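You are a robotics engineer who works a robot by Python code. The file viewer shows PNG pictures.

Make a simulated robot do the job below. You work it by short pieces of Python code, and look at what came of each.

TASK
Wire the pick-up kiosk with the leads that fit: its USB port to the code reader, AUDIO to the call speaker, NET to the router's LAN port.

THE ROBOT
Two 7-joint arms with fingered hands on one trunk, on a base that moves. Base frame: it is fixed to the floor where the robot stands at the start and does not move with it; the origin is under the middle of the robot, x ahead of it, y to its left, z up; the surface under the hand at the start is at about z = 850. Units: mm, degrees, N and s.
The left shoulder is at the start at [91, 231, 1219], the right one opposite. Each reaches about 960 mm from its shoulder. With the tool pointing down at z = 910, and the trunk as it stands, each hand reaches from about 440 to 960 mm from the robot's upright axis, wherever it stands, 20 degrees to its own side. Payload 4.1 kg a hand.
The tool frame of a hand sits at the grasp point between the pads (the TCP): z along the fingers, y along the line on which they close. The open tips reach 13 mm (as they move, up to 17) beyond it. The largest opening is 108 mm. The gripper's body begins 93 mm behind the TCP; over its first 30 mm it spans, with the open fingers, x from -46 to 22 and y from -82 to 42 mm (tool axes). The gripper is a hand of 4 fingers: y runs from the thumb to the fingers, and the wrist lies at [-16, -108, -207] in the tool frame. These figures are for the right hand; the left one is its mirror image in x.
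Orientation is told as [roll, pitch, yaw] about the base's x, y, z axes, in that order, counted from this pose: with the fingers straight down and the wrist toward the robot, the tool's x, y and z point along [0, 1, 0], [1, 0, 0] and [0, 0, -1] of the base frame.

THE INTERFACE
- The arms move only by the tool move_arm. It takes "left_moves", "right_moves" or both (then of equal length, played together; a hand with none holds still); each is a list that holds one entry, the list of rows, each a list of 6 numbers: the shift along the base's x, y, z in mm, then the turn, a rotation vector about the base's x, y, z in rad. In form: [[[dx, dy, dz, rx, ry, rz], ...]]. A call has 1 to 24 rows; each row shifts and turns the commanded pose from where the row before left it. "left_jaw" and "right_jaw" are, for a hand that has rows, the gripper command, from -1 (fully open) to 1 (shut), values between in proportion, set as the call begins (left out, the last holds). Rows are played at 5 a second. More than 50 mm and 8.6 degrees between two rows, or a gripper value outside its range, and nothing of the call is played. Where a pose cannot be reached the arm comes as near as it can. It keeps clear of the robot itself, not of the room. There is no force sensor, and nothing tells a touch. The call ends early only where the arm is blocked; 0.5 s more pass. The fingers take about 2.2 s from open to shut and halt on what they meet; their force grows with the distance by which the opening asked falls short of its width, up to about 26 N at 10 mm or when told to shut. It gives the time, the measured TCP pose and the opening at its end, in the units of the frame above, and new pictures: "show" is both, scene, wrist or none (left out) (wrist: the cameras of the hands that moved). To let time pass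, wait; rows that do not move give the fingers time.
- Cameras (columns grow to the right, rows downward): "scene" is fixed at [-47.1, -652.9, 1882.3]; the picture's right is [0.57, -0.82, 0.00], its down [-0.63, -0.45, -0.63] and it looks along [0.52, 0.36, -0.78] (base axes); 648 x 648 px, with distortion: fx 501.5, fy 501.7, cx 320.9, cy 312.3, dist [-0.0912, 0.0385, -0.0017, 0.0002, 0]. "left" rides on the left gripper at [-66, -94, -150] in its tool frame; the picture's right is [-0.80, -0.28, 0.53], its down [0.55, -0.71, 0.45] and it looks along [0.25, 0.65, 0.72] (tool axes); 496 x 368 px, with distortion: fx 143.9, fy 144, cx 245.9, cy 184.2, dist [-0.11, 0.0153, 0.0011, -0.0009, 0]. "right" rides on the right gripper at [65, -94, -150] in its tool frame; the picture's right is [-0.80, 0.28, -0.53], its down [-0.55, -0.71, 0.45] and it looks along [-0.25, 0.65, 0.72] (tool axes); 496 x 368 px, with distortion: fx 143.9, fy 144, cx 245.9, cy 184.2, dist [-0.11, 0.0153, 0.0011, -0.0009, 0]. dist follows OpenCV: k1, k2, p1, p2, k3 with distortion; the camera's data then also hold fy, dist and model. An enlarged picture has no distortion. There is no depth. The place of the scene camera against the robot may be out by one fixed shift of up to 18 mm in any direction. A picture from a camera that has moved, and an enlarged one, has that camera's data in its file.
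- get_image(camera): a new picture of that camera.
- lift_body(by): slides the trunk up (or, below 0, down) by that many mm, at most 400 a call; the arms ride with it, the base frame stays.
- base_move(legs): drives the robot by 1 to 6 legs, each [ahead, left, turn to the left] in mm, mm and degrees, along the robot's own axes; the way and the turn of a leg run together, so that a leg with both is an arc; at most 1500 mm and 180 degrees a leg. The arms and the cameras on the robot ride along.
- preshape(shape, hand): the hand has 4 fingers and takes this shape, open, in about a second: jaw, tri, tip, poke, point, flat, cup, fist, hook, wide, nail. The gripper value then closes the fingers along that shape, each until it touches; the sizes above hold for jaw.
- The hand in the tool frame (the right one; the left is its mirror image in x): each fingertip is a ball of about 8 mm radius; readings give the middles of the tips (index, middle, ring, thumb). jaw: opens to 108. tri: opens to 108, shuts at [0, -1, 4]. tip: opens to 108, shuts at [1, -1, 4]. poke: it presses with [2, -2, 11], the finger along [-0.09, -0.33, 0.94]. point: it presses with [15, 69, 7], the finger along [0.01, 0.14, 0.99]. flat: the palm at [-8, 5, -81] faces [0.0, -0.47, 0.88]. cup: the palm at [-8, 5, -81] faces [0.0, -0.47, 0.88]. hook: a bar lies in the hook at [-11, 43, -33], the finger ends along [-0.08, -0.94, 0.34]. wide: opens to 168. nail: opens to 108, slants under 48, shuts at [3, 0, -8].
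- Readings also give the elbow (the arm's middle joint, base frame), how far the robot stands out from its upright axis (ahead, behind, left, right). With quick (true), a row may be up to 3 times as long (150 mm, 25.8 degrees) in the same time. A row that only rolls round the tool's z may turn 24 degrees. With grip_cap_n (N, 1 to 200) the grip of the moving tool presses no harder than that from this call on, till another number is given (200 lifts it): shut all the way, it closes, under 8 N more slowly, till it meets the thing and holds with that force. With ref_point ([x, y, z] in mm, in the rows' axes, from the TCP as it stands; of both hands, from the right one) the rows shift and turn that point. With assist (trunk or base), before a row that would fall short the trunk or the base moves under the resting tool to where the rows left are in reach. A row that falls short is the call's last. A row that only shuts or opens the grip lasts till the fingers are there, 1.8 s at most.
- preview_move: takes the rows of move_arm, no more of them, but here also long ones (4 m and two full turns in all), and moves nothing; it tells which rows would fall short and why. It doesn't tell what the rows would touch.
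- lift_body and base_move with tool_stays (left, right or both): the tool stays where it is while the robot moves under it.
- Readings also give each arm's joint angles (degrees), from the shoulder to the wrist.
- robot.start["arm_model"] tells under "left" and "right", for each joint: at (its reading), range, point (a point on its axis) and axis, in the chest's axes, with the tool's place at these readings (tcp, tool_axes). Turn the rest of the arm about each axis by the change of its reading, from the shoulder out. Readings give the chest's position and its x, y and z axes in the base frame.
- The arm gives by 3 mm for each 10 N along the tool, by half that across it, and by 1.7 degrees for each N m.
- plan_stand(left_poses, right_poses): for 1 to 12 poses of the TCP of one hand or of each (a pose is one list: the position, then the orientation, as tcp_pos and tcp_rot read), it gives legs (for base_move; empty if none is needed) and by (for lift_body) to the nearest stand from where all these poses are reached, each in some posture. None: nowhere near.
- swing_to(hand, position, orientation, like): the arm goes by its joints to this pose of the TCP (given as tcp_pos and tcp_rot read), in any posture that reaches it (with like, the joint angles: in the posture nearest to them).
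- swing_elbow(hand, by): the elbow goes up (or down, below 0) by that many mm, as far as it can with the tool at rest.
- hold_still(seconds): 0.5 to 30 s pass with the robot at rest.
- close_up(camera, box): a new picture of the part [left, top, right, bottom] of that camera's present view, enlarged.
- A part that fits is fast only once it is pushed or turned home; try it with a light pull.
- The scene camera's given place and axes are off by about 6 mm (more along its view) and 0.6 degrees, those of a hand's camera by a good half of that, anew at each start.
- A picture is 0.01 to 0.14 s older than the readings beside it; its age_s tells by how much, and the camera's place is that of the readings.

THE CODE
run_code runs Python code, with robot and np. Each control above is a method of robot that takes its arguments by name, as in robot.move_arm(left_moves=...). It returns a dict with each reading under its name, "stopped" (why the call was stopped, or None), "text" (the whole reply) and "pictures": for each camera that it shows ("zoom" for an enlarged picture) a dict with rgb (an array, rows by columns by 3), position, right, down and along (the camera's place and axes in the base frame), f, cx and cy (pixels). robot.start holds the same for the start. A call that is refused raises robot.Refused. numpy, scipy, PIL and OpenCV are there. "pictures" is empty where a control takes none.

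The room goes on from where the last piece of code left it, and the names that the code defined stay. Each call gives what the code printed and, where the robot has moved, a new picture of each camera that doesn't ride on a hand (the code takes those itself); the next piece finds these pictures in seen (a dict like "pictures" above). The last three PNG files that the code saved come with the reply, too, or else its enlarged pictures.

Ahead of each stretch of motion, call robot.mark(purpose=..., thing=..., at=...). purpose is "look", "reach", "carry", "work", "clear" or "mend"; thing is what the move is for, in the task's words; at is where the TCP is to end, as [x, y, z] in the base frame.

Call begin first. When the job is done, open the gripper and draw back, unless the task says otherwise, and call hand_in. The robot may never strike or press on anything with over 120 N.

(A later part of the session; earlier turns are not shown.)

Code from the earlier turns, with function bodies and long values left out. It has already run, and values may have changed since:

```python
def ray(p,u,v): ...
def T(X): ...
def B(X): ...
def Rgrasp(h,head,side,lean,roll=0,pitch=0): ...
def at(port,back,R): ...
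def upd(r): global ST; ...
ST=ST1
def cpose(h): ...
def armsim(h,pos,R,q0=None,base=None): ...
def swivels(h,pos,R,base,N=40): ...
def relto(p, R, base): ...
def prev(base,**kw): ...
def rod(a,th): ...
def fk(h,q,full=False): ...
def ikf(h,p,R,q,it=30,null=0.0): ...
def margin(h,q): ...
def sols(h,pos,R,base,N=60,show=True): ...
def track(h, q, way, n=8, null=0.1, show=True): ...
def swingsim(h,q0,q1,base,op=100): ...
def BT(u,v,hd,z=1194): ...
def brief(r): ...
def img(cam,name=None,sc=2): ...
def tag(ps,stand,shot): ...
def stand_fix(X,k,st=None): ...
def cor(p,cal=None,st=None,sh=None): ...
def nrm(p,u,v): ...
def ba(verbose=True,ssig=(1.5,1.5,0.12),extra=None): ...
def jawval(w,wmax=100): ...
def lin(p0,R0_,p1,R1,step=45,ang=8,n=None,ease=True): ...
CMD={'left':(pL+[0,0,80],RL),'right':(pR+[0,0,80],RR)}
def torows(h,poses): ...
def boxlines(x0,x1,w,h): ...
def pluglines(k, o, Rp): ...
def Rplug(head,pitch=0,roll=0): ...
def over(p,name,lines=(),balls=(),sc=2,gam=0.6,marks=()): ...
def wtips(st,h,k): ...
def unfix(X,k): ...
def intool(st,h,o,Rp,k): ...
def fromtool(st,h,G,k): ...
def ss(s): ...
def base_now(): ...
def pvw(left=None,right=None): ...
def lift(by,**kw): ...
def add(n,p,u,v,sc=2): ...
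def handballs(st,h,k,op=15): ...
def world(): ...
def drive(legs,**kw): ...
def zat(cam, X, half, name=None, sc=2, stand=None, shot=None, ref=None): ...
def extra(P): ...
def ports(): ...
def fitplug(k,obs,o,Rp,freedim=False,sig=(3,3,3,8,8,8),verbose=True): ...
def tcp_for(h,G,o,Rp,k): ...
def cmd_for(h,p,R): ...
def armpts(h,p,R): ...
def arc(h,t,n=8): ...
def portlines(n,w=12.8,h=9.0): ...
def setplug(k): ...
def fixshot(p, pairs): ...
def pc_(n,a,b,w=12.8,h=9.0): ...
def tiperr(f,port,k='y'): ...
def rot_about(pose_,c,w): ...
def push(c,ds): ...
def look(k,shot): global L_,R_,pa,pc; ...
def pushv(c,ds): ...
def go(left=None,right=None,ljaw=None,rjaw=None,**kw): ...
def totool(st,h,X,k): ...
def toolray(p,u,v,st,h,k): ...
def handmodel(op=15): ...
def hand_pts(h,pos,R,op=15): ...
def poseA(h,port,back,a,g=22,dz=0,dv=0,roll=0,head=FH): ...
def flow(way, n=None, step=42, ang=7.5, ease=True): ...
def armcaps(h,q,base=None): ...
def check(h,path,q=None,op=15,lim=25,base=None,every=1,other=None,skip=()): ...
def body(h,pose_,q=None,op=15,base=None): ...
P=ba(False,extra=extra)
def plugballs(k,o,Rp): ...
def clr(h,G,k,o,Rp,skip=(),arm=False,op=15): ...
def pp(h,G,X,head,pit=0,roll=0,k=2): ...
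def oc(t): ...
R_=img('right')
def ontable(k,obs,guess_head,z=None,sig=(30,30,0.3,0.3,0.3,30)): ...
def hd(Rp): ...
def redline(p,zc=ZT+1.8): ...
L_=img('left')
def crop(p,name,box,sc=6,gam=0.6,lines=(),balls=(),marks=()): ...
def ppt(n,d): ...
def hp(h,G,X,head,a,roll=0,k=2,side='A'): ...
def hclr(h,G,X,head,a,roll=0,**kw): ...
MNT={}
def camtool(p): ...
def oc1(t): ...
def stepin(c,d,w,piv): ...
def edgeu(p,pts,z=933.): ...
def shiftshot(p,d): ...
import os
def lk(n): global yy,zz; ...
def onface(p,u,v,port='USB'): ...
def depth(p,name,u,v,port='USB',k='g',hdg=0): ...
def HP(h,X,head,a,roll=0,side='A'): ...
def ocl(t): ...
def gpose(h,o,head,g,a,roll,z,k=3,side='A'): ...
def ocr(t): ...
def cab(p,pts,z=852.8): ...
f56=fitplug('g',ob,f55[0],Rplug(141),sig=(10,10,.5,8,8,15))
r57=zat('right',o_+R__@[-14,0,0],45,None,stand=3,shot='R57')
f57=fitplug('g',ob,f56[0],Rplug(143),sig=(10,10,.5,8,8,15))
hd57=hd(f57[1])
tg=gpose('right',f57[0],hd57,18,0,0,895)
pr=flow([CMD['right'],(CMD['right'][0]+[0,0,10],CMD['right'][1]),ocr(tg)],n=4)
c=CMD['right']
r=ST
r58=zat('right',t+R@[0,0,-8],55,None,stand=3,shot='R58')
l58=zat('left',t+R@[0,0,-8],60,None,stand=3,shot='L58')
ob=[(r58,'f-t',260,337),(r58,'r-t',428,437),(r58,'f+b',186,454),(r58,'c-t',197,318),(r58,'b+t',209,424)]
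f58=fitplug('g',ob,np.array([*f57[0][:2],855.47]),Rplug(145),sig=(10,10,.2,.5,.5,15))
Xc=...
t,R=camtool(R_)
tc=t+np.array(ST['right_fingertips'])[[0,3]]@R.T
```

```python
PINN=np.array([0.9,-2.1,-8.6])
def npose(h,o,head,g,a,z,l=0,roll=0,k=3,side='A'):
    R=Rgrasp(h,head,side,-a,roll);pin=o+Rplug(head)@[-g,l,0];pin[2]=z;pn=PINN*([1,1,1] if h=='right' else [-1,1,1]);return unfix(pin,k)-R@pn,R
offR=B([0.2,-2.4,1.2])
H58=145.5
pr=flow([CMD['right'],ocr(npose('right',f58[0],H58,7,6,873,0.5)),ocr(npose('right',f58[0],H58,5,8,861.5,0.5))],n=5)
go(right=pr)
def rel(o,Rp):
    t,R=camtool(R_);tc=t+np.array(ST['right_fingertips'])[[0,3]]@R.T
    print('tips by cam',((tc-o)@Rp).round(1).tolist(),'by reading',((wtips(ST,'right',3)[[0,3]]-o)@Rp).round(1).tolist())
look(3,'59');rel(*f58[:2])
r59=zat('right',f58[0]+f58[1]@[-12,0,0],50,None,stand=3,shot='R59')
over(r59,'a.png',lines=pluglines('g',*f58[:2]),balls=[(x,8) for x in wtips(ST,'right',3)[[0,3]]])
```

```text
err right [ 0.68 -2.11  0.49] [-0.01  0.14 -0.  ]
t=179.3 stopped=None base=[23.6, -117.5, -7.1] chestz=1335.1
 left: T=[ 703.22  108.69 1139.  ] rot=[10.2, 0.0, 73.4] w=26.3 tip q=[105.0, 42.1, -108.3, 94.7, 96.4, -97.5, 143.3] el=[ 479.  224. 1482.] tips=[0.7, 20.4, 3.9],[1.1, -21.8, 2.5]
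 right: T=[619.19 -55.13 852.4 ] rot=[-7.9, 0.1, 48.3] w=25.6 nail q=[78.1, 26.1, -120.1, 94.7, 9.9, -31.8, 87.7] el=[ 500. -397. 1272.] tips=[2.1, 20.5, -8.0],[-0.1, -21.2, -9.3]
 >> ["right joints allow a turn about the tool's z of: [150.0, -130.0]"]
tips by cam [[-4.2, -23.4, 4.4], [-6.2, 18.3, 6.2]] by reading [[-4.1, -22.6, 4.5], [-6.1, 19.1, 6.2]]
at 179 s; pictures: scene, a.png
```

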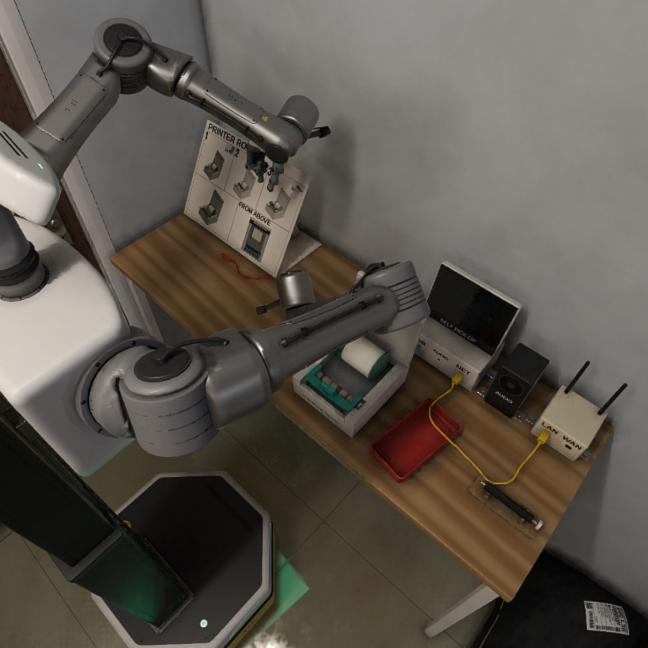

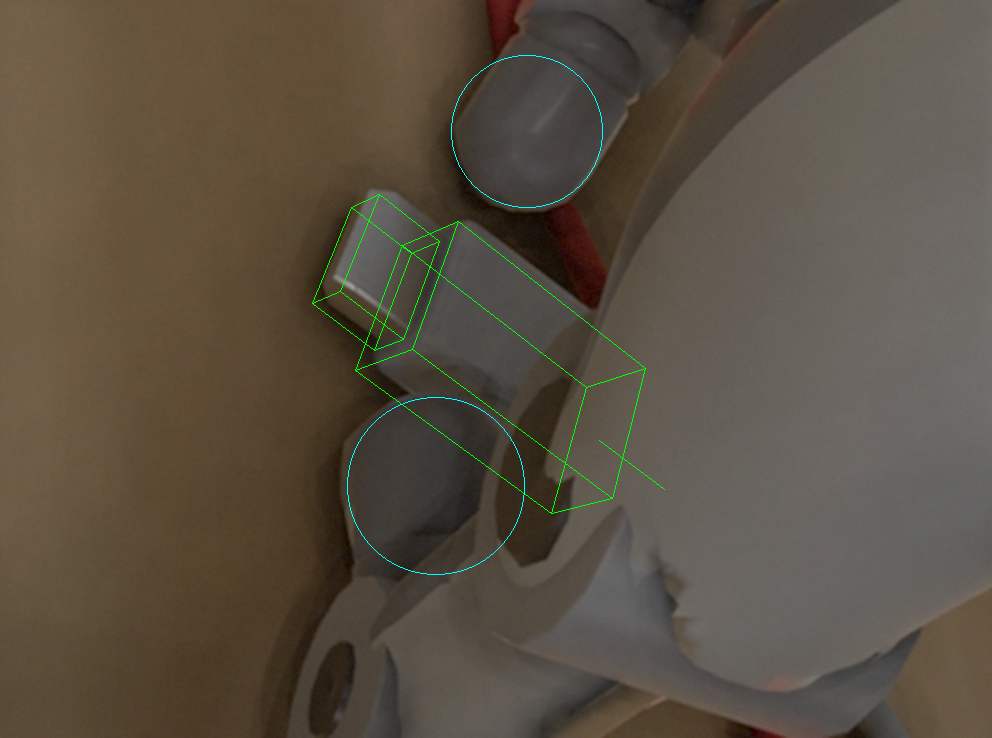

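```python
c=CMD['right'];ax=Rplug(H58)[:,0];lat=Rplug(H58)[:,1]
e=c[0]-ax*13+lat*1.8
go(right=[(c[0]-ax*5+lat*1.5,c[1]),(e,c[1]),(e+[0,0,-1.5],c[1])])
look(3,'60');rel(*f58[:2])
r60=zat('right',f58[0]+f58[1]@[-12,0,0],50,None,stand=3,shot='R60')
over(r60,'a.png',lines=pluglines('g',*f58[:2]),balls=[(x,8) for x in wtips(ST,'right',3)[[0,3]]])
l60=zat('left',f58[0]+f58[1]@[-25,-15,0],60,None,stand=3,shot='L60')
over(l60,'b.png',lines=pluglines('g',*f58[:2]),balls=[(x,8) for x in wtips(ST,'right',3)[[0,3]]])
```

```text
err right [-0.44 -2.06  1.59] [ 0.06  0.22 -0.1 ]
t=180.2 stopped=None base=[23.6, -117.5, -7.1] chestz=1335.1
 left: T=[ 703.33  108.61 1138.9 ] rot=[10.2, 0.0, 73.4] w=26.3 tip q=[104.9, 42.1, -108.3, 94.6, 96.4, -97.5, 143.3] el=[ 479.  224. 1482.] tips=[0.7, 20.4, 3.9],[1.1, -21.8, 2.5]
 right: T=[627.76 -63.92 852.  ] rot=[-7.8, 0.1, 48.2] w=25.7 nail q=[77.9, 27.0, -120.0, 93.5, 9.9, -30.0, 87.0] el=[ 502. -406. 1271.] tips=[2.1, 19.7, -8.4],[-0.1, -21.2, -9.3]
 >> ["right joints allow a turn about the tool's z of: [150.0, -120.0]"]
tips by cam [[-18.2, -20.5, 4.3], [-20.2, 20.4, 5.6]] by reading [[-16.2, -19.4, 4.5], [-18.2, 21.5, 5.8]]
at 180 s; pictures: scene, a.png, b.png
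```

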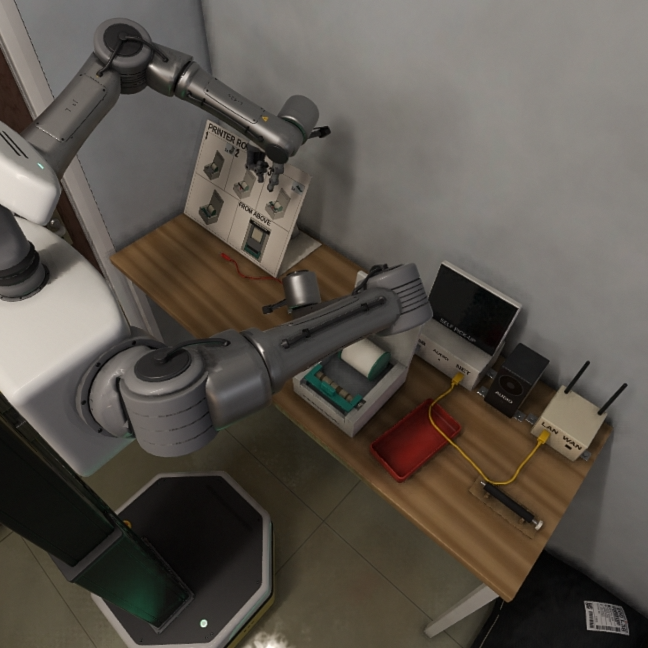

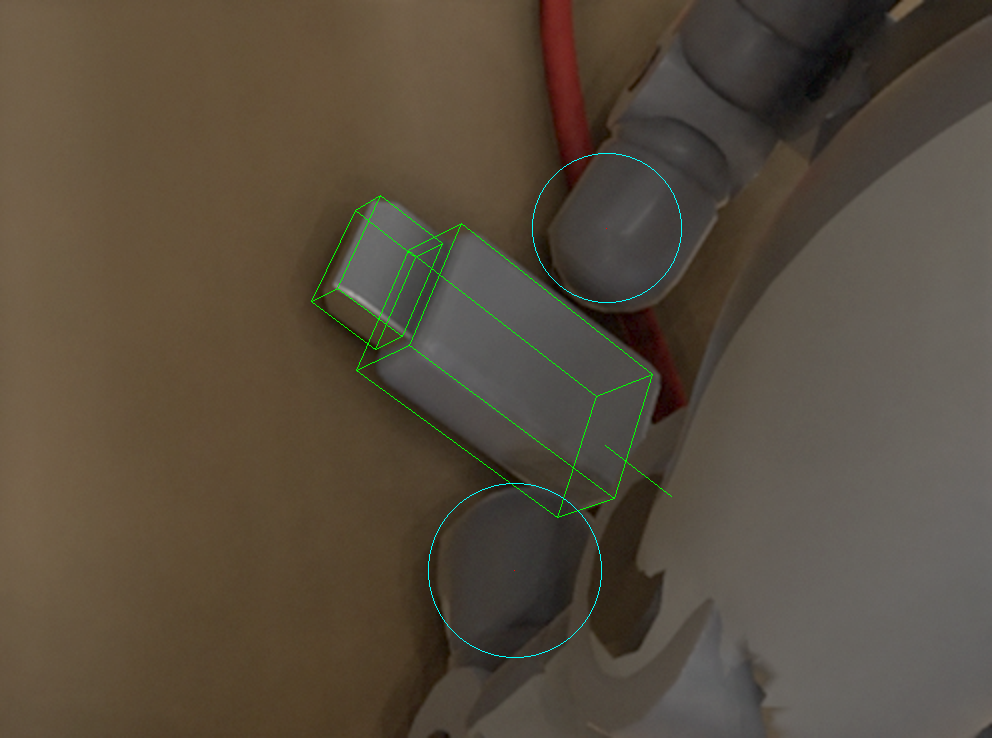

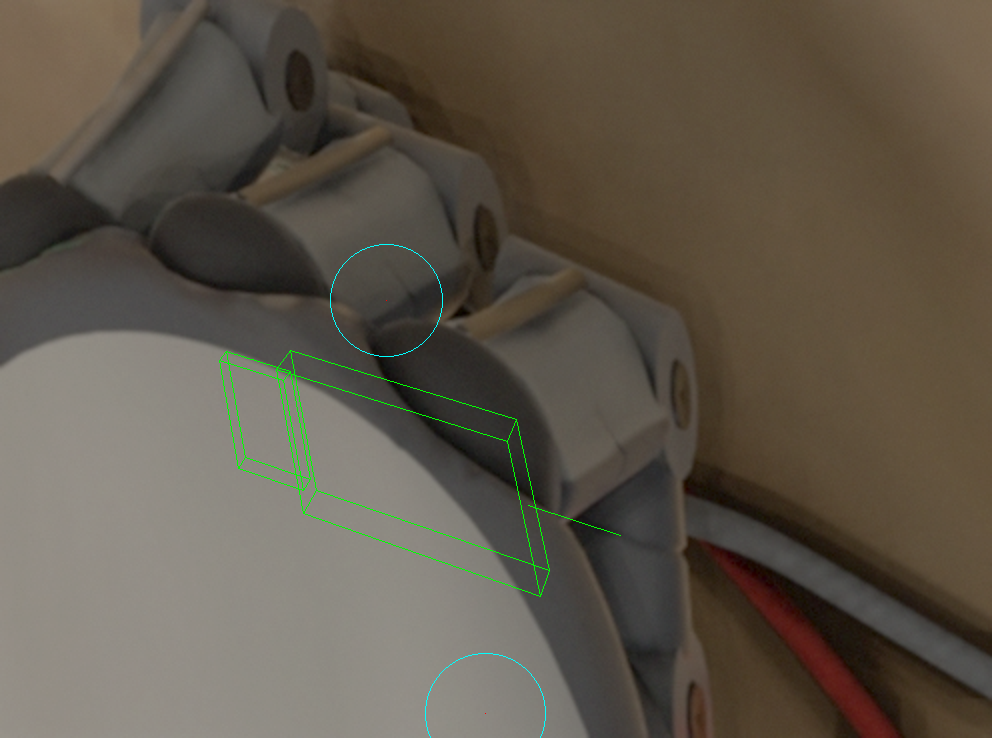

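```python
c=CMD['right'];tp=wtips(ST,'right',3);pivot=tp[0]-(cpose('right')[0]-c[0])
p1=rot_about(c,pivot,-ax*1.8)
go(right=[p1])
go(right=[p1],rjaw=1,grip_cap_n=5)
print(ST['right_fingertips'])
look(3,'61');rel(*f58[:2])
r61=zat('right',f58[0]+f58[1]@[-12,0,0],50,None,stand=3,shot='R61')
over(r61,'a.png',lines=pluglines('g',*f58[:2]),balls=[(x,8) for x in wtips(ST,'right',3)[[0,3]]])
```

```text
err right [-1.15 -1.84  1.91] [-0.08  0.21  0.  ]
t=180.9 stopped=None base=[23.6, -117.5, -7.0] chestz=1335.1
 left: T=[ 703.06  108.37 1139.1 ] rot=[10.2, 0.0, 73.4] w=26.3 tip q=[104.9, 42.1, -108.3, 94.6, 96.4, -97.5, 143.3] el=[ 479.  224. 1482.] tips=[0.7, 20.4, 3.9],[1.1, -21.8, 2.5]
 right: T=[627.2  -63.49 851.7 ] rot=[-7.9, -1.6, 48.3] w=24.9 nail q=[75.9, 27.9, -118.3, 93.6, 6.8, -30.5, 87.2] el=[ 499. -417. 1264.] tips=[2.1, 19.7, -8.4],[0.3, -20.8, -8.5]
 >> ["right joints allow a turn about the tool's z of: [150.0, -130.0]"]
 err right [-0.61 -1.27  1.41] [ 0.07  0.07 -0.1 ]
t=181.6 stopped=None base=[23.6, -117.5, -7.0] chestz=1335.1
 left: T=[ 703.12  108.68 1138.9 ] rot=[10.2, 0.0, 73.4] w=26.3 tip q=[104.9, 42.1, -108.3, 94.6, 96.4, -97.5, 143.3] el=[ 479.  224. 1482.] tips=[0.7, 20.4, 3.9],[1.1, -21.8, 2.5]
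 right: T=[627.74 -62.92 851.2 ] rot=[-7.9, -1.8, 48.2] w=12.5 nail q=[75.9, 28.0, -118.2, 93.6, 6.7, -30.5, 87.2] el=[ 495. -420. 1260.] tips=[2.3, 15.1, -7.5],[1.4, -13.9, -8.8]
 >> ["right joints allow a turn about the tool's z of: [150.0, -130.0]"]
[[2.3, 15.1, -7.5], [-8.6, -4.1, -51.0], [-26.6, -7.3, -60.1], [1.4, -13.9, -8.8]]
tips by cam [[-17.5, -16.6, 3.6], [-18.2, 12.4, 4.1]] by reading [[-15.5, -15.4, 3.3], [-16.2, 13.6, 3.8]]
at 182 s; pictures: scene, a.png
```

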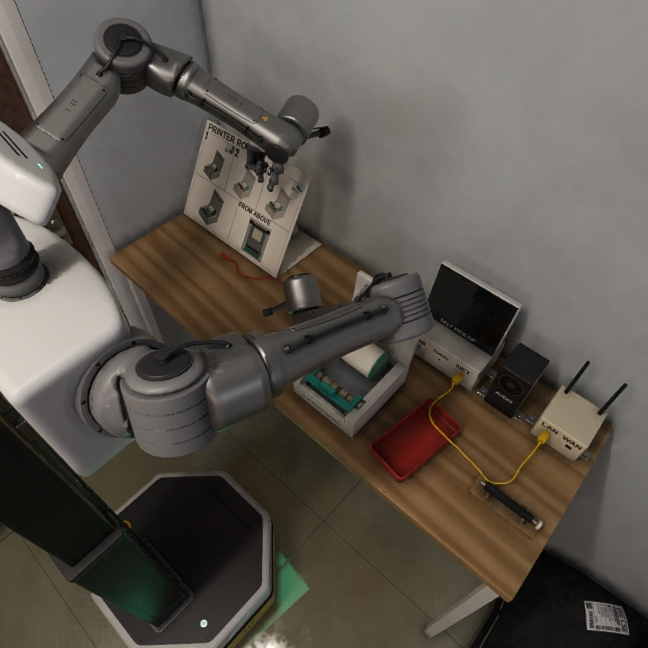

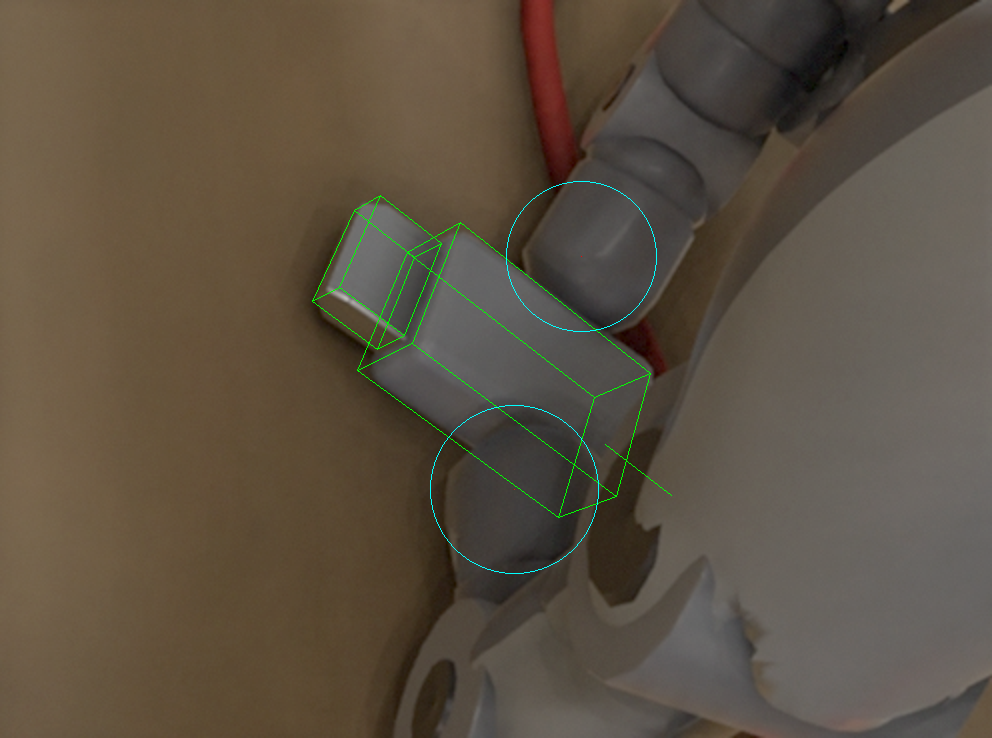

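```python
c=CMD['right']
go(right=[(c[0]+[0,0,8],c[1]),(c[0]+[0,0,14],c[1])])
look(3,'62')
o_=f58[0]+[0,0,13];rel(o_,f58[1])
r62=zat('right',o_+f58[1]@[-12,0,0],45,None,stand=3,shot='R62')
over(r62,'a.png',lines=pluglines('g',o_,f58[1]),balls=[(x,8) for x in wtips(ST,'right',3)[[0,3]]])
```

```text
err right [ 0.93 -3.09  2.01] [-0.08  0.21 -0.1 ]
t=182.5 stopped=None base=[23.6, -117.5, -7.1] chestz=1333.6
 left: T=[ 703.14  108.58 1139.2 ] rot=[10.2, 0.0, 73.4] w=26.3 tip q=[105.1, 42.2, -108.2, 94.7, 96.5, -97.6, 143.2] el=[ 476.  227. 1478.] tips=[0.7, 20.4, 3.9],[1.1, -21.8, 2.5]
 right: T=[629.28 -64.74 865.8 ] rot=[-7.9, -1.6, 48.2] w=11.9 nail q=[78.4, 28.8, -119.3, 95.7, 7.2, -30.6, 88.7] el=[ 501. -417. 1277.] tips=[2.3, 14.1, -8.2],[1.4, -13.9, -8.8]
 >> ["right joints allow a turn about the tool's z of: [140.0, -260.0]"]
tips by cam [[-18.4, -13.8, 4.6], [-19.2, 14.2, 4.6]] by reading [[-17.7, -13.8, 5.5], [-18.5, 14.2, 5.5]]
at 182 s; pictures: scene, a.png
```

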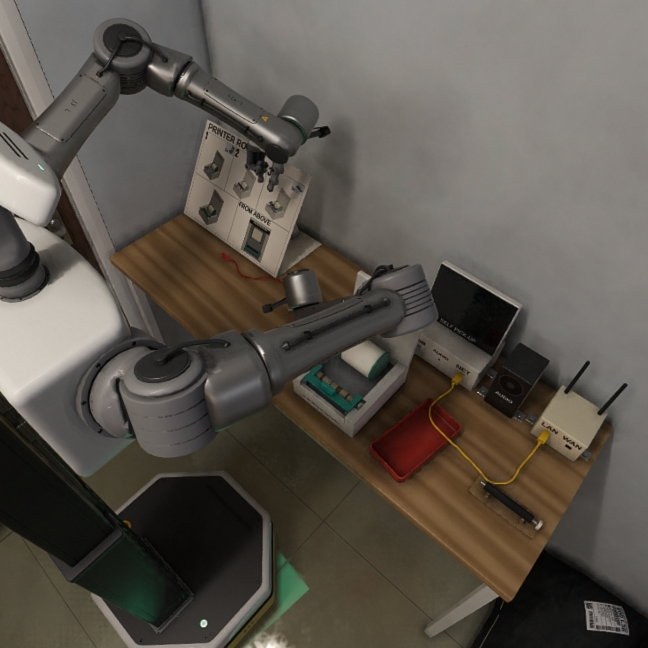

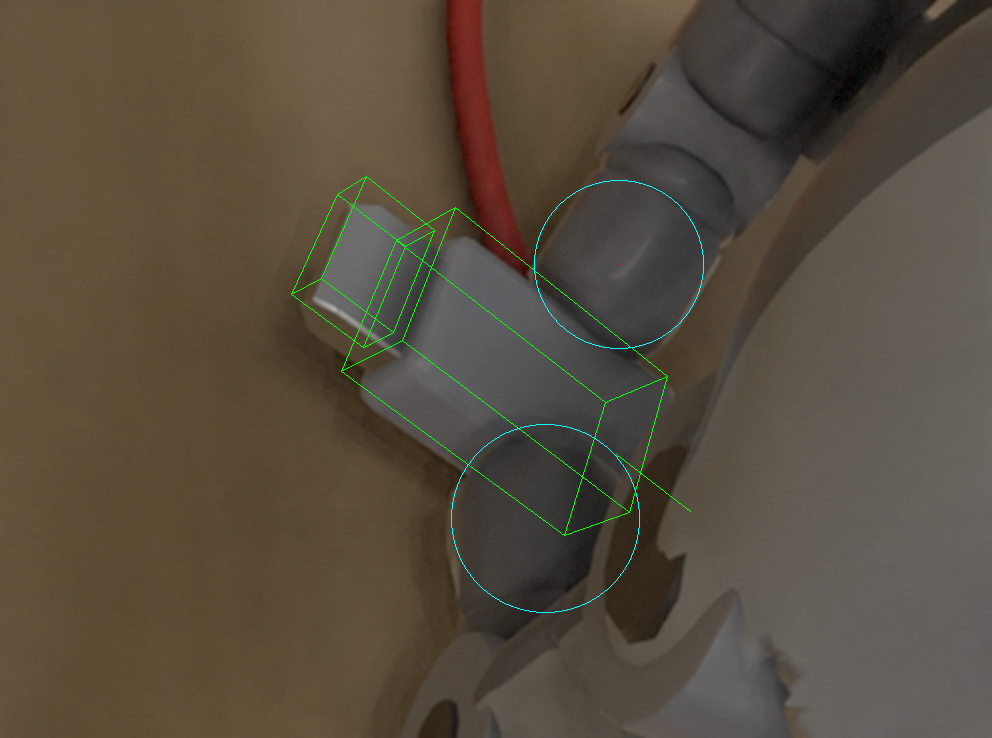

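```python
c=CMD['right']
ob=[(r62,'f-t',463,237),(r62,'r-t',675,398),(r62,'f+b',362,398),(r62,'c-t',380,207),(r62,'b+t',400,355)]
f62=fitplug('g',ob,o_,f58[1],sig=(3,3,1,6,6,6));rel(*f62[:2])
go(right=[(c[0]+[0,0,z],c[1]) for z in (1,2,3,4,5,6)],rjaw=1,grip_cap_n=200)
look(3,'63')
o_=f62[0]+[0,0,6]
r63=zat('right',o_+f58[1]@[-12,0,0],45,None,stand=3,shot='R63')
over(r63,'a.png',lines=pluglines('g',o_,f62[1]),balls=[(x,8) for x in wtips(ST,'right',3)[[0,3]]])
```

```text
plug at [612.77 -54.98 868.26] roll,pitch(up),head [  0.18  -1.99 145.59] delta [-1.94  1.4  -0.2   0.19  2.    0.1 ] dims [27.41 15.29  8.93  8.21 11.78  4.48 10.  ] 
 res [0.2 0.  0.3 0.7 0.4]
tips by cam [[-16.7, -15.2, 4.3], [-17.4, 12.8, 4.2]] by reading [[-16.0, -15.1, 5.2], [-16.7, 12.9, 5.1]]
 err right [ 0.06 -3.4  -0.49] [-0.08  0.21 -0.1 ]
t=184.2 stopped=None base=[23.6, -117.5, -7.1] chestz=1333.6
 left: T=[ 703.33  108.61 1139.  ] rot=[10.2, 0.0, 73.4] w=26.3 tip q=[105.1, 42.2, -108.2, 94.7, 96.5, -97.6, 143.2] el=[ 476.  227. 1478.] tips=[0.7, 20.4, 3.9],[1.1, -21.8, 2.5]
 right: T=[628.41 -65.05 869.3 ] rot=[-7.9, -1.6, 48.2] w=10.8 nail q=[79.0, 29.1, -119.3, 96.4, 7.7, -30.8, 88.6] el=[ 501. -417. 1284.] tips=[1.9, 13.1, -8.3],[1.1, -12.9, -9.5]
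 >> ["right joints allow a turn about the tool's z of: [140.0, -260.0]"]
at 184 s; pictures: scene, a.png
```

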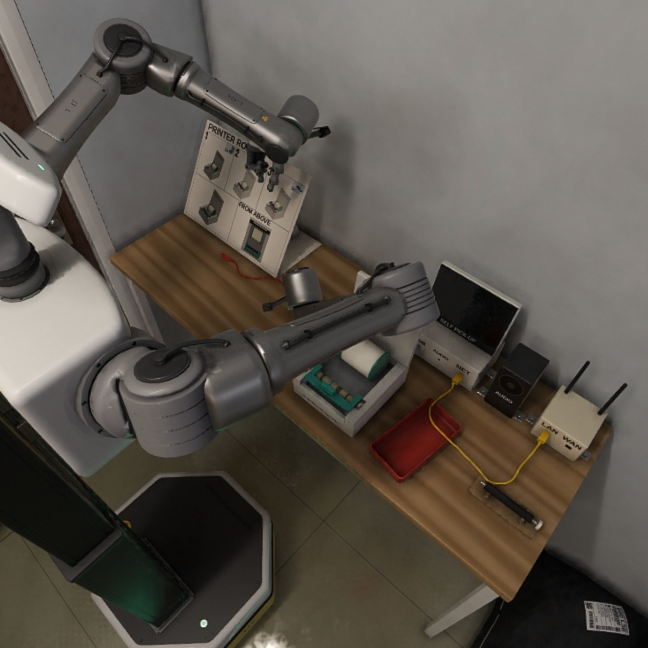

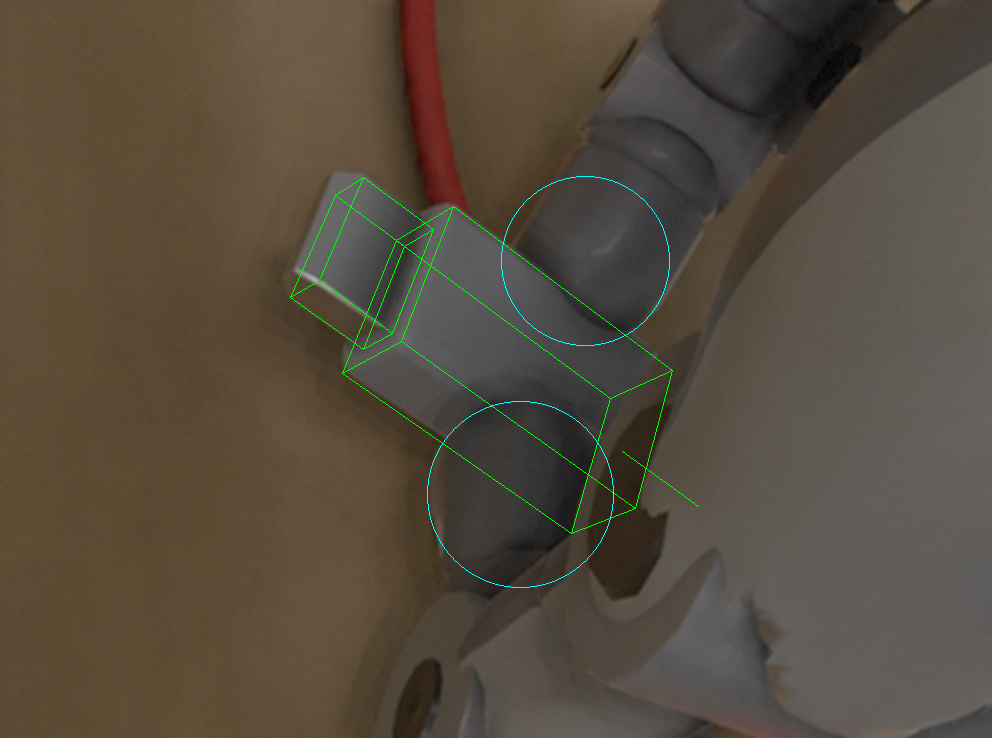

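```python
def Gcam(p,f,k=3):
    t,R=camtool(p);t,Rz=stand_fix(t,k);R=Rz@R;return R.T@(f[0]-t),R.T@f[1]
def showG(G):
    Rl=G[1];print('G',G[0].round(1),'a0 %.1f yaw %.1f roll %.1f'%(np.degrees(np.arcsin(-Rl[2,0])),np.degrees(np.arctan2(Rl[1,0],abs(Rl[0,0]))),np.degrees(np.arcsin(Rl[2,1]))))
R62=R_prev=None
ob=[(r63,'f-t',447,204),(r63,'r-t',657,367),(r63,'f+b',343,366),(r63,'c-t',362,174),(r63,'b+t',385,325)]
f63=fitplug('g',ob,o_,f62[1],sig=(3,3,1.5,6,6,6));rel(*f63[:2])
G63=Gcam(R_,f63);showG(G63)
# ray of the plug's corners in the camera's own frame, shot by shot
def cdir(p,u,v,ref):
    o,d=ray(p,(u+.5)/2-.5,(v+.5)/2-.5);A=np.stack([ref['right'],ref['down'],ref['along']],1);d=A.T@d;return (d[:2]/d[2]*190).round(2)
print(cdir(r63,447,204,R_),cdir(r63,657,367,R_),cdir(r63,343,366,R_))
print(cdir(r62,463,237,R_),cdir(r62,675,398,R_),cdir(r62,362,398,R_))
print(cdir(r61,461,233,R_),cdir(r61,655,375,R_),cdir(r61,372,374,R_))
```

```text
plug at [612.29 -54.32 874.12] roll,pitch(up),head [ -0.6   -1.36 145.86] delta [ 0.77 -0.28 -0.11 -0.79 -0.64  0.27] dims [27.41 15.29  8.93  8.21 11.78  4.48 10.  ] 
 res [0.4 0.  0.3 0.5 0.2]
tips by cam [[-16.9, -13.8, 4.6], [-17.4, 12.2, 5.4]] by reading [[-16.5, -13.1, 3.0], [-17.0, 12.9, 3.8]]
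G [19.1 -0.9 -5.9] a0 6.6 yaw -0.4 roll -1.0
[-7.83 15.25] [12.4  30.95] [-17.84  30.85]
[-8.32 16.1 ] [12.15 31.66] [-18.09  31.66]
[-8.03 15.68] [12.91 31.04] [-17.65  30.9 ]
at 184 s; pictures: none, as the robot has not moved
```

```python
GR=(np.array([18.9,-0.6,-5.5]),G63[1])
offR=B([0.3,-2.6,0.8])
rd=T(P['RD'])
WR=[((640,-85,925),105,8),((688,-140,955),48,9),((708,-205,957),8,10),((710.5,-245,944),0,11)]
wr=[CMD['right']]+[ocr(hp('right',GR,X,hh,a,k=3)) for X,hh,a in WR]
pr=flow(wr,n=24)
obsL=HP('left',(705,5,915),15,-30,side='B')
print('cam',T(obsL[0]+obsL[1]@[-66,-94,-150]))
cam=obsL[0]+obsL[1]@[-66,-94,-150];d=P['RD']-cam;A=obsL[1]@MNT['left'][1];dc=A.T@d;print('px',246+144*dc[0]/dc[2],184+144*dc[1]/dc[2],'az',np.degrees(np.arctan2(-T(d)[1],T(d)[0])),np.linalg.norm(d))
wl=[CMD['left'],HP('left',(680,160,1085),-55,10),HP('left',(660,150,1000),-115,18),obsL]
pl=flow(wl,n=24)
pvw(left=pl,right=pr)
ql=np.array(ST['left_joint angles']);qr=np.array(ST['right_joint angles'])
import io,contextlib
for i in range(24):
    bl=body('left',pl[i],q=ql)
    buf=io.StringIO()
    with contextlib.redirect_stdout(buf):
        qr=check('right',[pr[i]],q=qr,lim=22,other=bl);ql=check('left',[pl[i]],q=ql,lim=40,op=26)
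    if i%2 or '=' in buf.getvalue(): print(i,buf.getvalue().replace('\n',' | '))
for dx,dz,dv,a in [(-16.5,54,13.5,11),(-16,25,5,10),(-16,0,0,8.5),(-7,0,0,6),(0,0,0,4),(0,0,0,2)]:
    s,c=hclr('right',GR,rd+[dx,dv,dz],0,a);print(dx,dz,dv,a,s,{k:float(v) for k,v in c.items()})
```

```text
cam [ 553.02   61.59 1011.9 ]
px 232.73478178971607 109.41344320014734 az 61.45253225926525 384.3491261280362
left_moves max step 24.8 7.9
right_moves max step 22.5 7.3
every row is in reach
0 0 [630. -66. 876.] q [  75.   30. -113.   98.   13.  -37.   81.] e 0.0 ['table:th=14'] | 0 [ 700.  118. 1133.] q [ 108.   43. -114.   97.   96.  -92.  141.] e 0.0 [] | 
1 0 [632. -70. 883.] q [  72.   31. -108.  100.   16.  -43.   78.] e 0.0 ['table:th=20'] | 0 [ 698.  126. 1128.] q [ 107.   45. -114.  100.   92.  -90.  138.] e 0.0 [] | 
3 0 [636. -80. 898.] q [  68.   32. -101.  103.   20.  -54.   79.] e 0.0 [] | 0 [ 691.  142. 1115.] q [ 103.   50. -112.  108.   81.  -89.  133.] e 0.0 [] | 
5 0 [641. -92. 913.] q [ 66.  31. -96. 105.  22. -66.  83.] e 0.0 [] | 0 [ 685.  156. 1100.] q [  98.   56. -109.  114.   68.  -87.  125.] e 0.0 [] | 
7 0 [ 647. -104.  924.] q [ 65.  30. -92. 105.  25. -77.  90.] e 0.0 [] | 0 [ 679.  160. 1082.] q [  91.   60. -105.  119.   56.  -83.  115.] e 0.0 [] | 
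9 0 [ 655. -117.  934.] q [ 67.  28. -91. 103.  30. -86. 100.] e 0.0 [] | 0 [ 673.  158. 1062.] q [  85.   63. -103.  121.   44.  -79.  103.] e 0.0 [] | 
10 0 [ 659. -123.  939.] q [ 70.  27. -93. 102.  35. -89. 107.] e 0.0 ['other wrist/cam=75'] | 0 [ 669.  157. 1052.] q [  81.   64. -101.  122.   39.  -77.   97.] e 0.0 [] | 
11 0 [ 663. -129.  943.] q [ 74.  26. -96. 101.  41. -90. 115.] e 0.0 ['other wrist/cam=69'] | 0 [ 666.  156. 1041.] q [  78.   65. -100.  123.   34.  -73.   91.] e 0.0 [] | 
12 0 [ 667. -135.  947.] q [  78.   25. -100.  100.   47.  -90.  122.] e 0.0 ['other wrist/cam=74'] | 0 [ 663.  154. 1029.] q [ 75.  66. -99. 123.  30. -69.  84.] e 0.0 [] | 
13 0 [ 671. -142.  950.] q [  82.   24. -102.   98.   54.  -90.  128.] e 0.0 [] | 0 [ 661.  153. 1018.] q [ 72.  67. -98. 123.  26. -64.  78.] e 0.0 [] | 
15 0 [ 676. -156.  952.] q [  85.   22. -105.   93.   65.  -91.  137.] e 0.0 [] | 0 [660. 148. 995.] q [ 67.  68. -96. 121.  21. -53.  65.] e 0.0 [] | 
17 0 [ 681. -169.  953.] q [  88.   21. -106.   88.   75.  -92.  144.] e 0.0 ['lid:palm=19'] | 0 [667. 124. 972.] q [ 63.  65. -95. 117.  15. -45.  55.] e 0.0 [] | 
18 0 [ 683. -177.  954.] q [  88.   20. -107.   85.   80.  -92.  147.] e 0.0 ['lid:palm=13'] | 0 [672. 105. 961.] q [ 61.  63. -94. 115.  13. -41.  50.] e 0.0 ['sign:idx=33'] | 
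19 0 [ 685. -185.  954.] q [  90.   20. -108.   82.   85.  -92.  149.] e 0.0 ['lid:palm=8'] | 0 [679.  84. 950.] q [ 61.  61. -94. 112.  12. -38.  45.] e 0.0 ['sign:idx=24'] | 
20 0 [ 687. -194.  954.] q [  91.   19. -110.   80.   90.  -91.  151.] e 0.0 ['lid:palm=5'] | 0 [686.  63. 940.] q [ 61.  58. -94. 109.  12. -35.  40.] e 0.0 ['sign:idx=20'] | 
21 0 [ 688. -205.  954.] q [  93.   19. -113.   78.   95.  -89.  153.] e 0.0 ['lid:palm=2'] | 0 [692.  42. 931.] q [ 61.  55. -95. 106.  12. -32.  36.] e 0.0 ['sign:th=19'] | 
22 0 [ 690. -222.  949.] q [  94.   19. -117.   76.  100.  -87.  153.] e 0.0 ['lid:palm=2'] | 0 [699.  22. 923.] q [ 61.  52. -95. 104.  13. -29.  32.] e 0.0 ['sign:th=18'] | 
23 0 [ 691. -243.  941.] q [  93.   19. -119.   75.  103.  -85.  154.] e 0.0 ['lid:hyp=3'] | 0 [705.   5. 915.] q [ 61.  50. -95. 101.  14. -26.  28.] e 0.0 ['sign:th=28'] | 
-16.5 54 13.5 11 plug r,p,h 1 -4 0 {'lid:ring': 8.0, 'lid:hyp': 1.6, 'lid:palm': 5.2, 'reader:plug': 9.1}
-16 25 5 10 plug r,p,h 1 -3 0 {'lid:ring': 12.1, 'lid:hyp': 1.9, 'lid:palm': 8.1, 'reader:plug': 4.6}
-16 0 0 8.5 plug r,p,h 1 -2 0 {'lid:ring': 13.9, 'lid:hyp': 3.0, 'lid:palm': 8.8, 'lid:flange': 12.8, 'reader:thB': 13.9, 'reader:idxK': 10.8, 'reader:plug': 4.6}
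-7 0 0 6 plug r,p,h 1 1 0 {'lid:hyp': 7.0, 'lid:palm': 12.5, 'reader:idx': 13.0, 'reader:thB': 7.9, 'reader:idxK': 4.3, 'reader:th': 13.5, 'reader:idxP': 8.0, 'reader:plug': -4.4, 'reader:thP': 7.7}
0 0 0 4 plug r,p,h 1 3 0 {'lid:hyp': 10.1, 'reader:idx': 6.2, 'reader:thB': 3.4, 'reader:idxK': -1.0, 'reader:th': 6.9, 'reader:idxP': 2.1, 'reader:plug': -11.4, 'reader:thP': 2.2}
0 0 0 2 plug r,p,h 1 5 0 {'lid:hyp': 6.3, 'lid:palm': 11.4, 'lid:flange': 13.3, 'reader:idx': 6.5, 'reader:thB': 4.7, 'reader:idxK': 0.6, 'reader:th': 7.4, 'reader:idxP': 3.2, 'reader:plug': -11.4, 'reader:thP': 3.7}
at 184 s; pictures: scene
```

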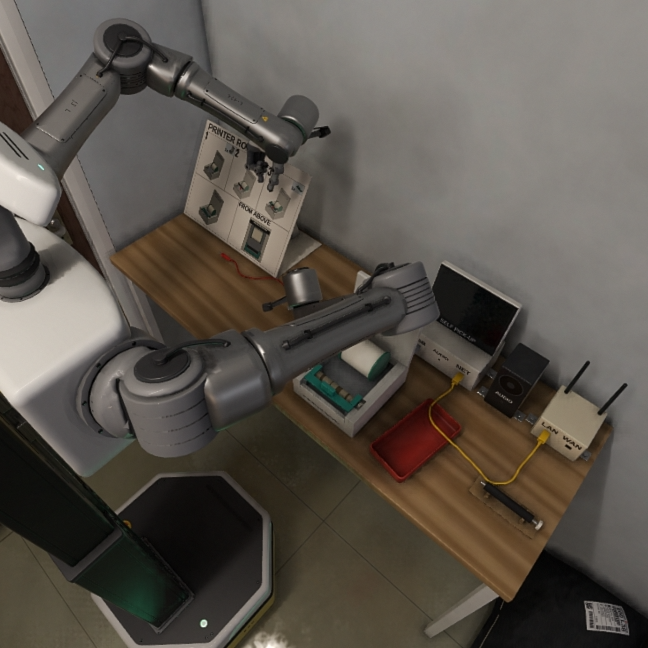

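```python
WR=[((640,-85,930),105,8),((690,-130,950),48,10),((714,-172,930),10,13),((712,-205,905),1,13)]
wr=[CMD['right']]+[ocr(hp('right',GR,X,hh,a,k=3)) for X,hh,a in WR]
pr=flow(wr,n=24)
obsL=HP('left',(738,-20,903),8,-21,side='B')
cam=obsL[0]+obsL[1]@[-66,-94,-150];d=P['RD']-cam;A=obsL[1]@MNT['left'][1];dc=A.T@d;print('cam',T(cam),'px',246+144*dc[0]/dc[2],184+144*dc[1]/dc[2],'az',np.degrees(np.arctan2(-T(d)[1],T(d)[0])),np.linalg.norm(d))
wl=[CMD['left'],HP('left',(675,165,1085),-55,10),HP('left',(645,150,1005),-112,18),HP('left',(650,70,955),-145,20)]
pl=flow(wl,n=24)
WR2=[((711.5,-235,894),0,11.5),((711.5,-258.5,890.5),0,10.3)]
pr2=flow([pr[-1]]+[ocr(hp('right',GR,X,hh,a,k=3)) for X,hh,a in WR2],n=8)
pl2=flow([pl[-1],HP('left',(690,5,922),-162,21),obsL],n=8)
pvw(left=pl,right=pr)
def both(pl,pr,ql=None,qr=None,ev=3,limr=22,liml=30):
    ql=np.array(ST['left_joint angles']) if ql is None else ql;qr=np.array(ST['right_joint angles']) if qr is None else qr
    for i in range(len(pr)):
        bl=body('left',pl[i],q=ql);buf=io.StringIO()
        with contextlib.redirect_stdout(buf):
            qr=check('right',[pr[i]],q=qr,lim=limr,other=bl);ql=check('left',[pl[i]],q=ql,lim=liml,op=26)
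        if i%ev==0 or '=' in buf.getvalue() or i==len(pr)-1: print(i,buf.getvalue().replace('\n',' | ').replace('  ',' '))
    return ql,qr
ql,qr=both(pl,pr);ql,qr=both(pl2,pr2,ql,qr)
print(T(np.array(ST['chest position'])+np.array(ST['chest axes']).T@fk('left',ql,True)[2][3]))
```

```text
cam [ 610.67   57.03 1019.38] px 232.23275300859973 115.15780857759704 az 69.73604380721713 360.48502267399607
left_moves max step 16.4 6.8
right_moves max step 20.2 7.2
every row is in reach
0 0 [630. -66. 877.] q [ 75.  30. -113.  98.  13. -37.  81.] e 0.0 ['table:th=14'] | 0 [ 701. 118. 1134.] q [ 108.  42. -114.  97.  96. -92. 141.] e 0.0 [] | 
3 0 [636. -81. 902.] q [ 69.  32. -101. 104.  20. -54.  79.] e 0.0 [] | 0 [ 691. 142. 1118.] q [ 104.  49. -112. 106.  83. -89. 134.] e 0.0 [] | 
6 0 [644. -98. 924.] q [ 66. 31. -94. 106. 24. -72. 86.] e 0.0 [] | 0 [ 681. 161. 1098.] q [ 97.  57. -108. 115.  66. -87. 124.] e 0.0 [] | 
9 0 [ 654. -114. 936.] q [ 68. 28. -92. 103. 31. -86. 100.] e 0.0 [] | 0 [ 670. 164. 1074.] q [ 88.  62. -104. 121.  50. -82. 110.] e 0.0 [] | 
10 0 [ 659. -120. 939.] q [ 71. 27. -94. 102. 35. -89. 107.] e 0.0 ['other wrist/cam=78'] | 0 [ 666. 163. 1065.] q [ 85.  63. -103. 123.  45. -81. 105.] e 0.0 [] | 
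11 0 [ 663. -124. 942.] q [ 75. 26. -97. 100. 41. -90. 114.] e 0.0 ['other wrist/cam=62'] | 0 [ 662. 162. 1055.] q [ 82.  64. -101. 124.  40. -79. 100.] e 0.0 [] | 
12 0 [ 667. -129. 944.] q [ 79.  24. -100.  99.  48. -90. 121.] e 0.0 ['other wrist/cam=56'] | 0 [ 657. 160. 1046.] q [ 79.  65. -100. 125.  36. -76.  94.] e 0.0 [] | 
13 0 [ 671. -134. 946.] q [ 82.  23. -102.  96.  54. -90. 127.] e 0.0 ['other wrist/cam=60'] | 0 [ 653. 158. 1036.] q [ 76. 66. -99. 125. 32. -73. 89.] e 0.0 [] | 
14 0 [ 675. -139. 947.] q [ 84.  21. -104.  93.  61. -90. 132.] e 0.0 ['other wrist/cam=72'] | 0 [ 650. 156. 1027.] q [ 73. 67. -98. 125. 28. -69. 83.] e 0.0 [] | 
15 0 [ 679. -145. 947.] q [ 86.  20. -105.  90.  66. -91. 136.] e 0.0 [] | 0 [ 647. 153. 1017.] q [ 70. 68. -97. 125. 25. -66. 78.] e 0.0 [] | 
18 0 [ 689. -157. 940.] q [ 89.  15. -109.  77.  83. -91. 143.] e 0.0 [] | 0 [644. 137. 990.] q [ 64. 68. -95. 123. 19. -53. 62.] e 0.0 [] | 
19 0 [ 691. -161. 937.] q [ 89.  13. -110.  73.  88. -91. 144.] e 0.0 ['other fore/palm=78'] | 0 [645. 125. 982.] q [ 63. 67. -94. 122. 18. -50. 58.] e 0.0 [] | 
20 0 [ 693. -167. 932.] q [ 89.  12. -112.  69.  93. -90. 145.] e 0.0 ['other fore/palm=65'] | 0 [646. 110. 974.] q [ 62. 66. -94. 121. 18. -47. 54.] e 0.0 [] | 
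21 0 [ 695. -175. 927.] q [ 89.  11. -114.  65.  97. -90. 146.] e 0.0 ['other fore/palm=58'] | 0 [647. 96. 967.] q [ 61. 64. -93. 119. 18. -44. 50.] e 0.0 [] | 
22 0 [ 694. -188. 916.] q [ 89.  11. -115.  63.  99. -90. 148.] e 0.0 ['lid:ring=19', 'reader:idxP=13', 'other fore/palm=56'] | 0 [649. 82. 961.] q [ 61. 63. -93. 118. 19. -42. 46.] e 0.0 [] | 
23 0 [ 692. -203. 903.] q [ 87.  11. -116.  62. 101. -89. 149.] e 0.0 ['lid:ring=17', 'reader:idxK=11', 'other fore/palm=57'] | 0 [650. 70. 955.] q [ 61. 61. -93. 117. 19. -40. 43.] e 0.0 [] | 
0 0 [ 692. -208. 901.] q [ 87.  12. -116.  63. 101. -88. 150.] e 0.0 ['lid:ring=17', 'reader:idxK=11', 'other fore/palm=53'] | 0 [653. 59. 950.] q [ 61. 60. -92. 116. 20. -39. 40.] e 0.0 [] | 
1 0 [ 692. -214. 898.] q [ 87.  13. -116.  63. 100. -88. 150.] e 0.0 ['lid:palm=17', 'reader:idxK=10', 'other fore/palm=49'] | 0 [659. 45. 944.] q [ 61. 58. -92. 114. 22. -37. 37.] e 0.0 [] | 
2 0 [ 692. -221. 895.] q [ 87.  14. -116.  65. 100. -87. 151.] e 0.0 ['lid:palm=16', 'reader:idxK=10', 'other fore/palm=47'] | 0 [668. 30. 936.] q [ 61. 56. -93. 111. 24. -34. 32.] e 0.0 [] | 
3 0 [ 692. -229. 893.] q [ 86.  15. -116.  66.  99. -87. 152.] e 0.0 ['prn:ring=21', 'lid:palm=16', 'reader:idxK=10', 'other fore/palm=47'] | 0 [680. 16. 928.] q [ 63. 53. -94. 107. 27. -30. 27.] e 0.0 [] | 
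4 0 [ 692. -237. 891.] q [ 86.  16. -116.  67.  98. -86. 152.] e 0.0 ['prn:ring=20', 'lid:hyp=14', 'reader:idxK=9', 'other fore/palm=50'] | 0 [692.  3. 921.] q [ 64. 51. -95. 103. 31. -26. 22.] e 0.0 [] | 
5 0 [ 692. -245. 889.] q [ 85.  17. -116.  68.  96. -86. 153.] e 0.0 ['prn:ring=20', 'lid:hyp=10', 'reader:idxK=9', 'other fore/palm=56'] | 0 [708. -7. 914.] q [ 67. 48. -98. 99. 37. -22. 16.] e 0.0 [] | 
6 0 [ 692. -251. 888.] q [ 85.  18. -115.  69.  95. -86. 153.] e 0.0 ['prn:ring=19', 'lid:hyp=7', 'reader:idxK=9', 'other fore/palm=64'] | 0 [724. -15. 908.] q [ 69.  46. -101.  95.  44. -17.  9.] e 0.0 [] | 
7 0 [ 692. -257. 888.] q [ 84.  19. -115.  70.  94. -87. 154.] e 0.0 ['prn:ring=19', 'lid:hyp=7', 'reader:idxK=9', 'other fore/palm=73'] | 0 [738. -20. 903.] q [ 72.  44. -104.  91.  52. -13.  2.] e 0.0 [] | 
[ 469.97  298.69 1279.02]
at 184 s; pictures: scene
```

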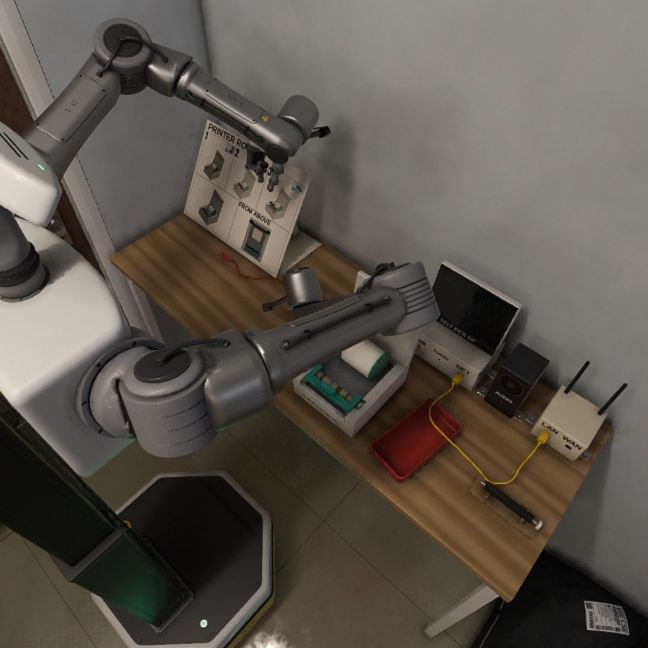

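```python
WR=[((640,-85,930),105,8),((688,-128,950),48,10),((710,-168,930),9,13),((711,-203,905),1,13)]
wr=[CMD['right']]+[ocr(hp('right',GR,X,hh,a,k=3)) for X,hh,a in WR]
pr=flow(wr,n=24)
robot.mark(purpose='carry',thing='USB lead plug to the code reader',at=[float(x) for x in hp('right',GR,*WR2[-1],k=3)[0]])
go(left=pl,right=pr)
look(3,'64')
o_,R__=fromtool(ST,'right',GR,3);print(T(o_),hd(R__))
r64=zat('right',o_+R__@[-12,0,0],45,None,stand=3,shot='R64')
over(r64,'a.png',lines=pluglines('g',o_,R__))
l64=zat('left',o_+R__@[-12,-25,0],70,None,stand=3,shot='L64')
over(l64,'b.png',lines=pluglines('g',o_,R__)+portlines('RD',13.5,5.8))
over(L_,'c.png')
```

```text
err left [-1.17 -3.05  1.5 ] [-0.09 -0.05 -0.1 ]
 err right [ 1.61 -2.15  2.01] [0.02 0.2  0.1 ]
t=190.2 stopped=None base=[23.6, -117.5, -7.1] chestz=1333.2
 left: T=[648.83  66.95 956.5 ] rot=[20.0, -0.1, -62.3] w=26.3 tip q=[83.5, 58.7, -123.2, 114.1, 0.1, -31.0, 76.4] el=[ 431.  366. 1369.] tips=[0.7, 20.4, 3.9],[1.1, -21.8, 2.5]
 right: T=[ 692.67 -203.49  905.1 ] rot=[-13.2, 0.0, -96.1] w=11.5 nail q=[77.2, 15.4, -95.5, 63.9, 81.7, -102.5, 150.3] el=[ 503. -328. 1254.] tips=[1.9, 13.1, -8.3],[1.1, -12.9, -9.5]
 >> ["left joints allow a turn about the tool's z of: [130.0, -110.0]", "right joints allow a turn about the tool's z of: [20.0, -130.0]"]
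[ 712.31 -202.51  906.14] 1.465291386114604
at 190 s; pictures: scene, a.png, b.png, c.png
```

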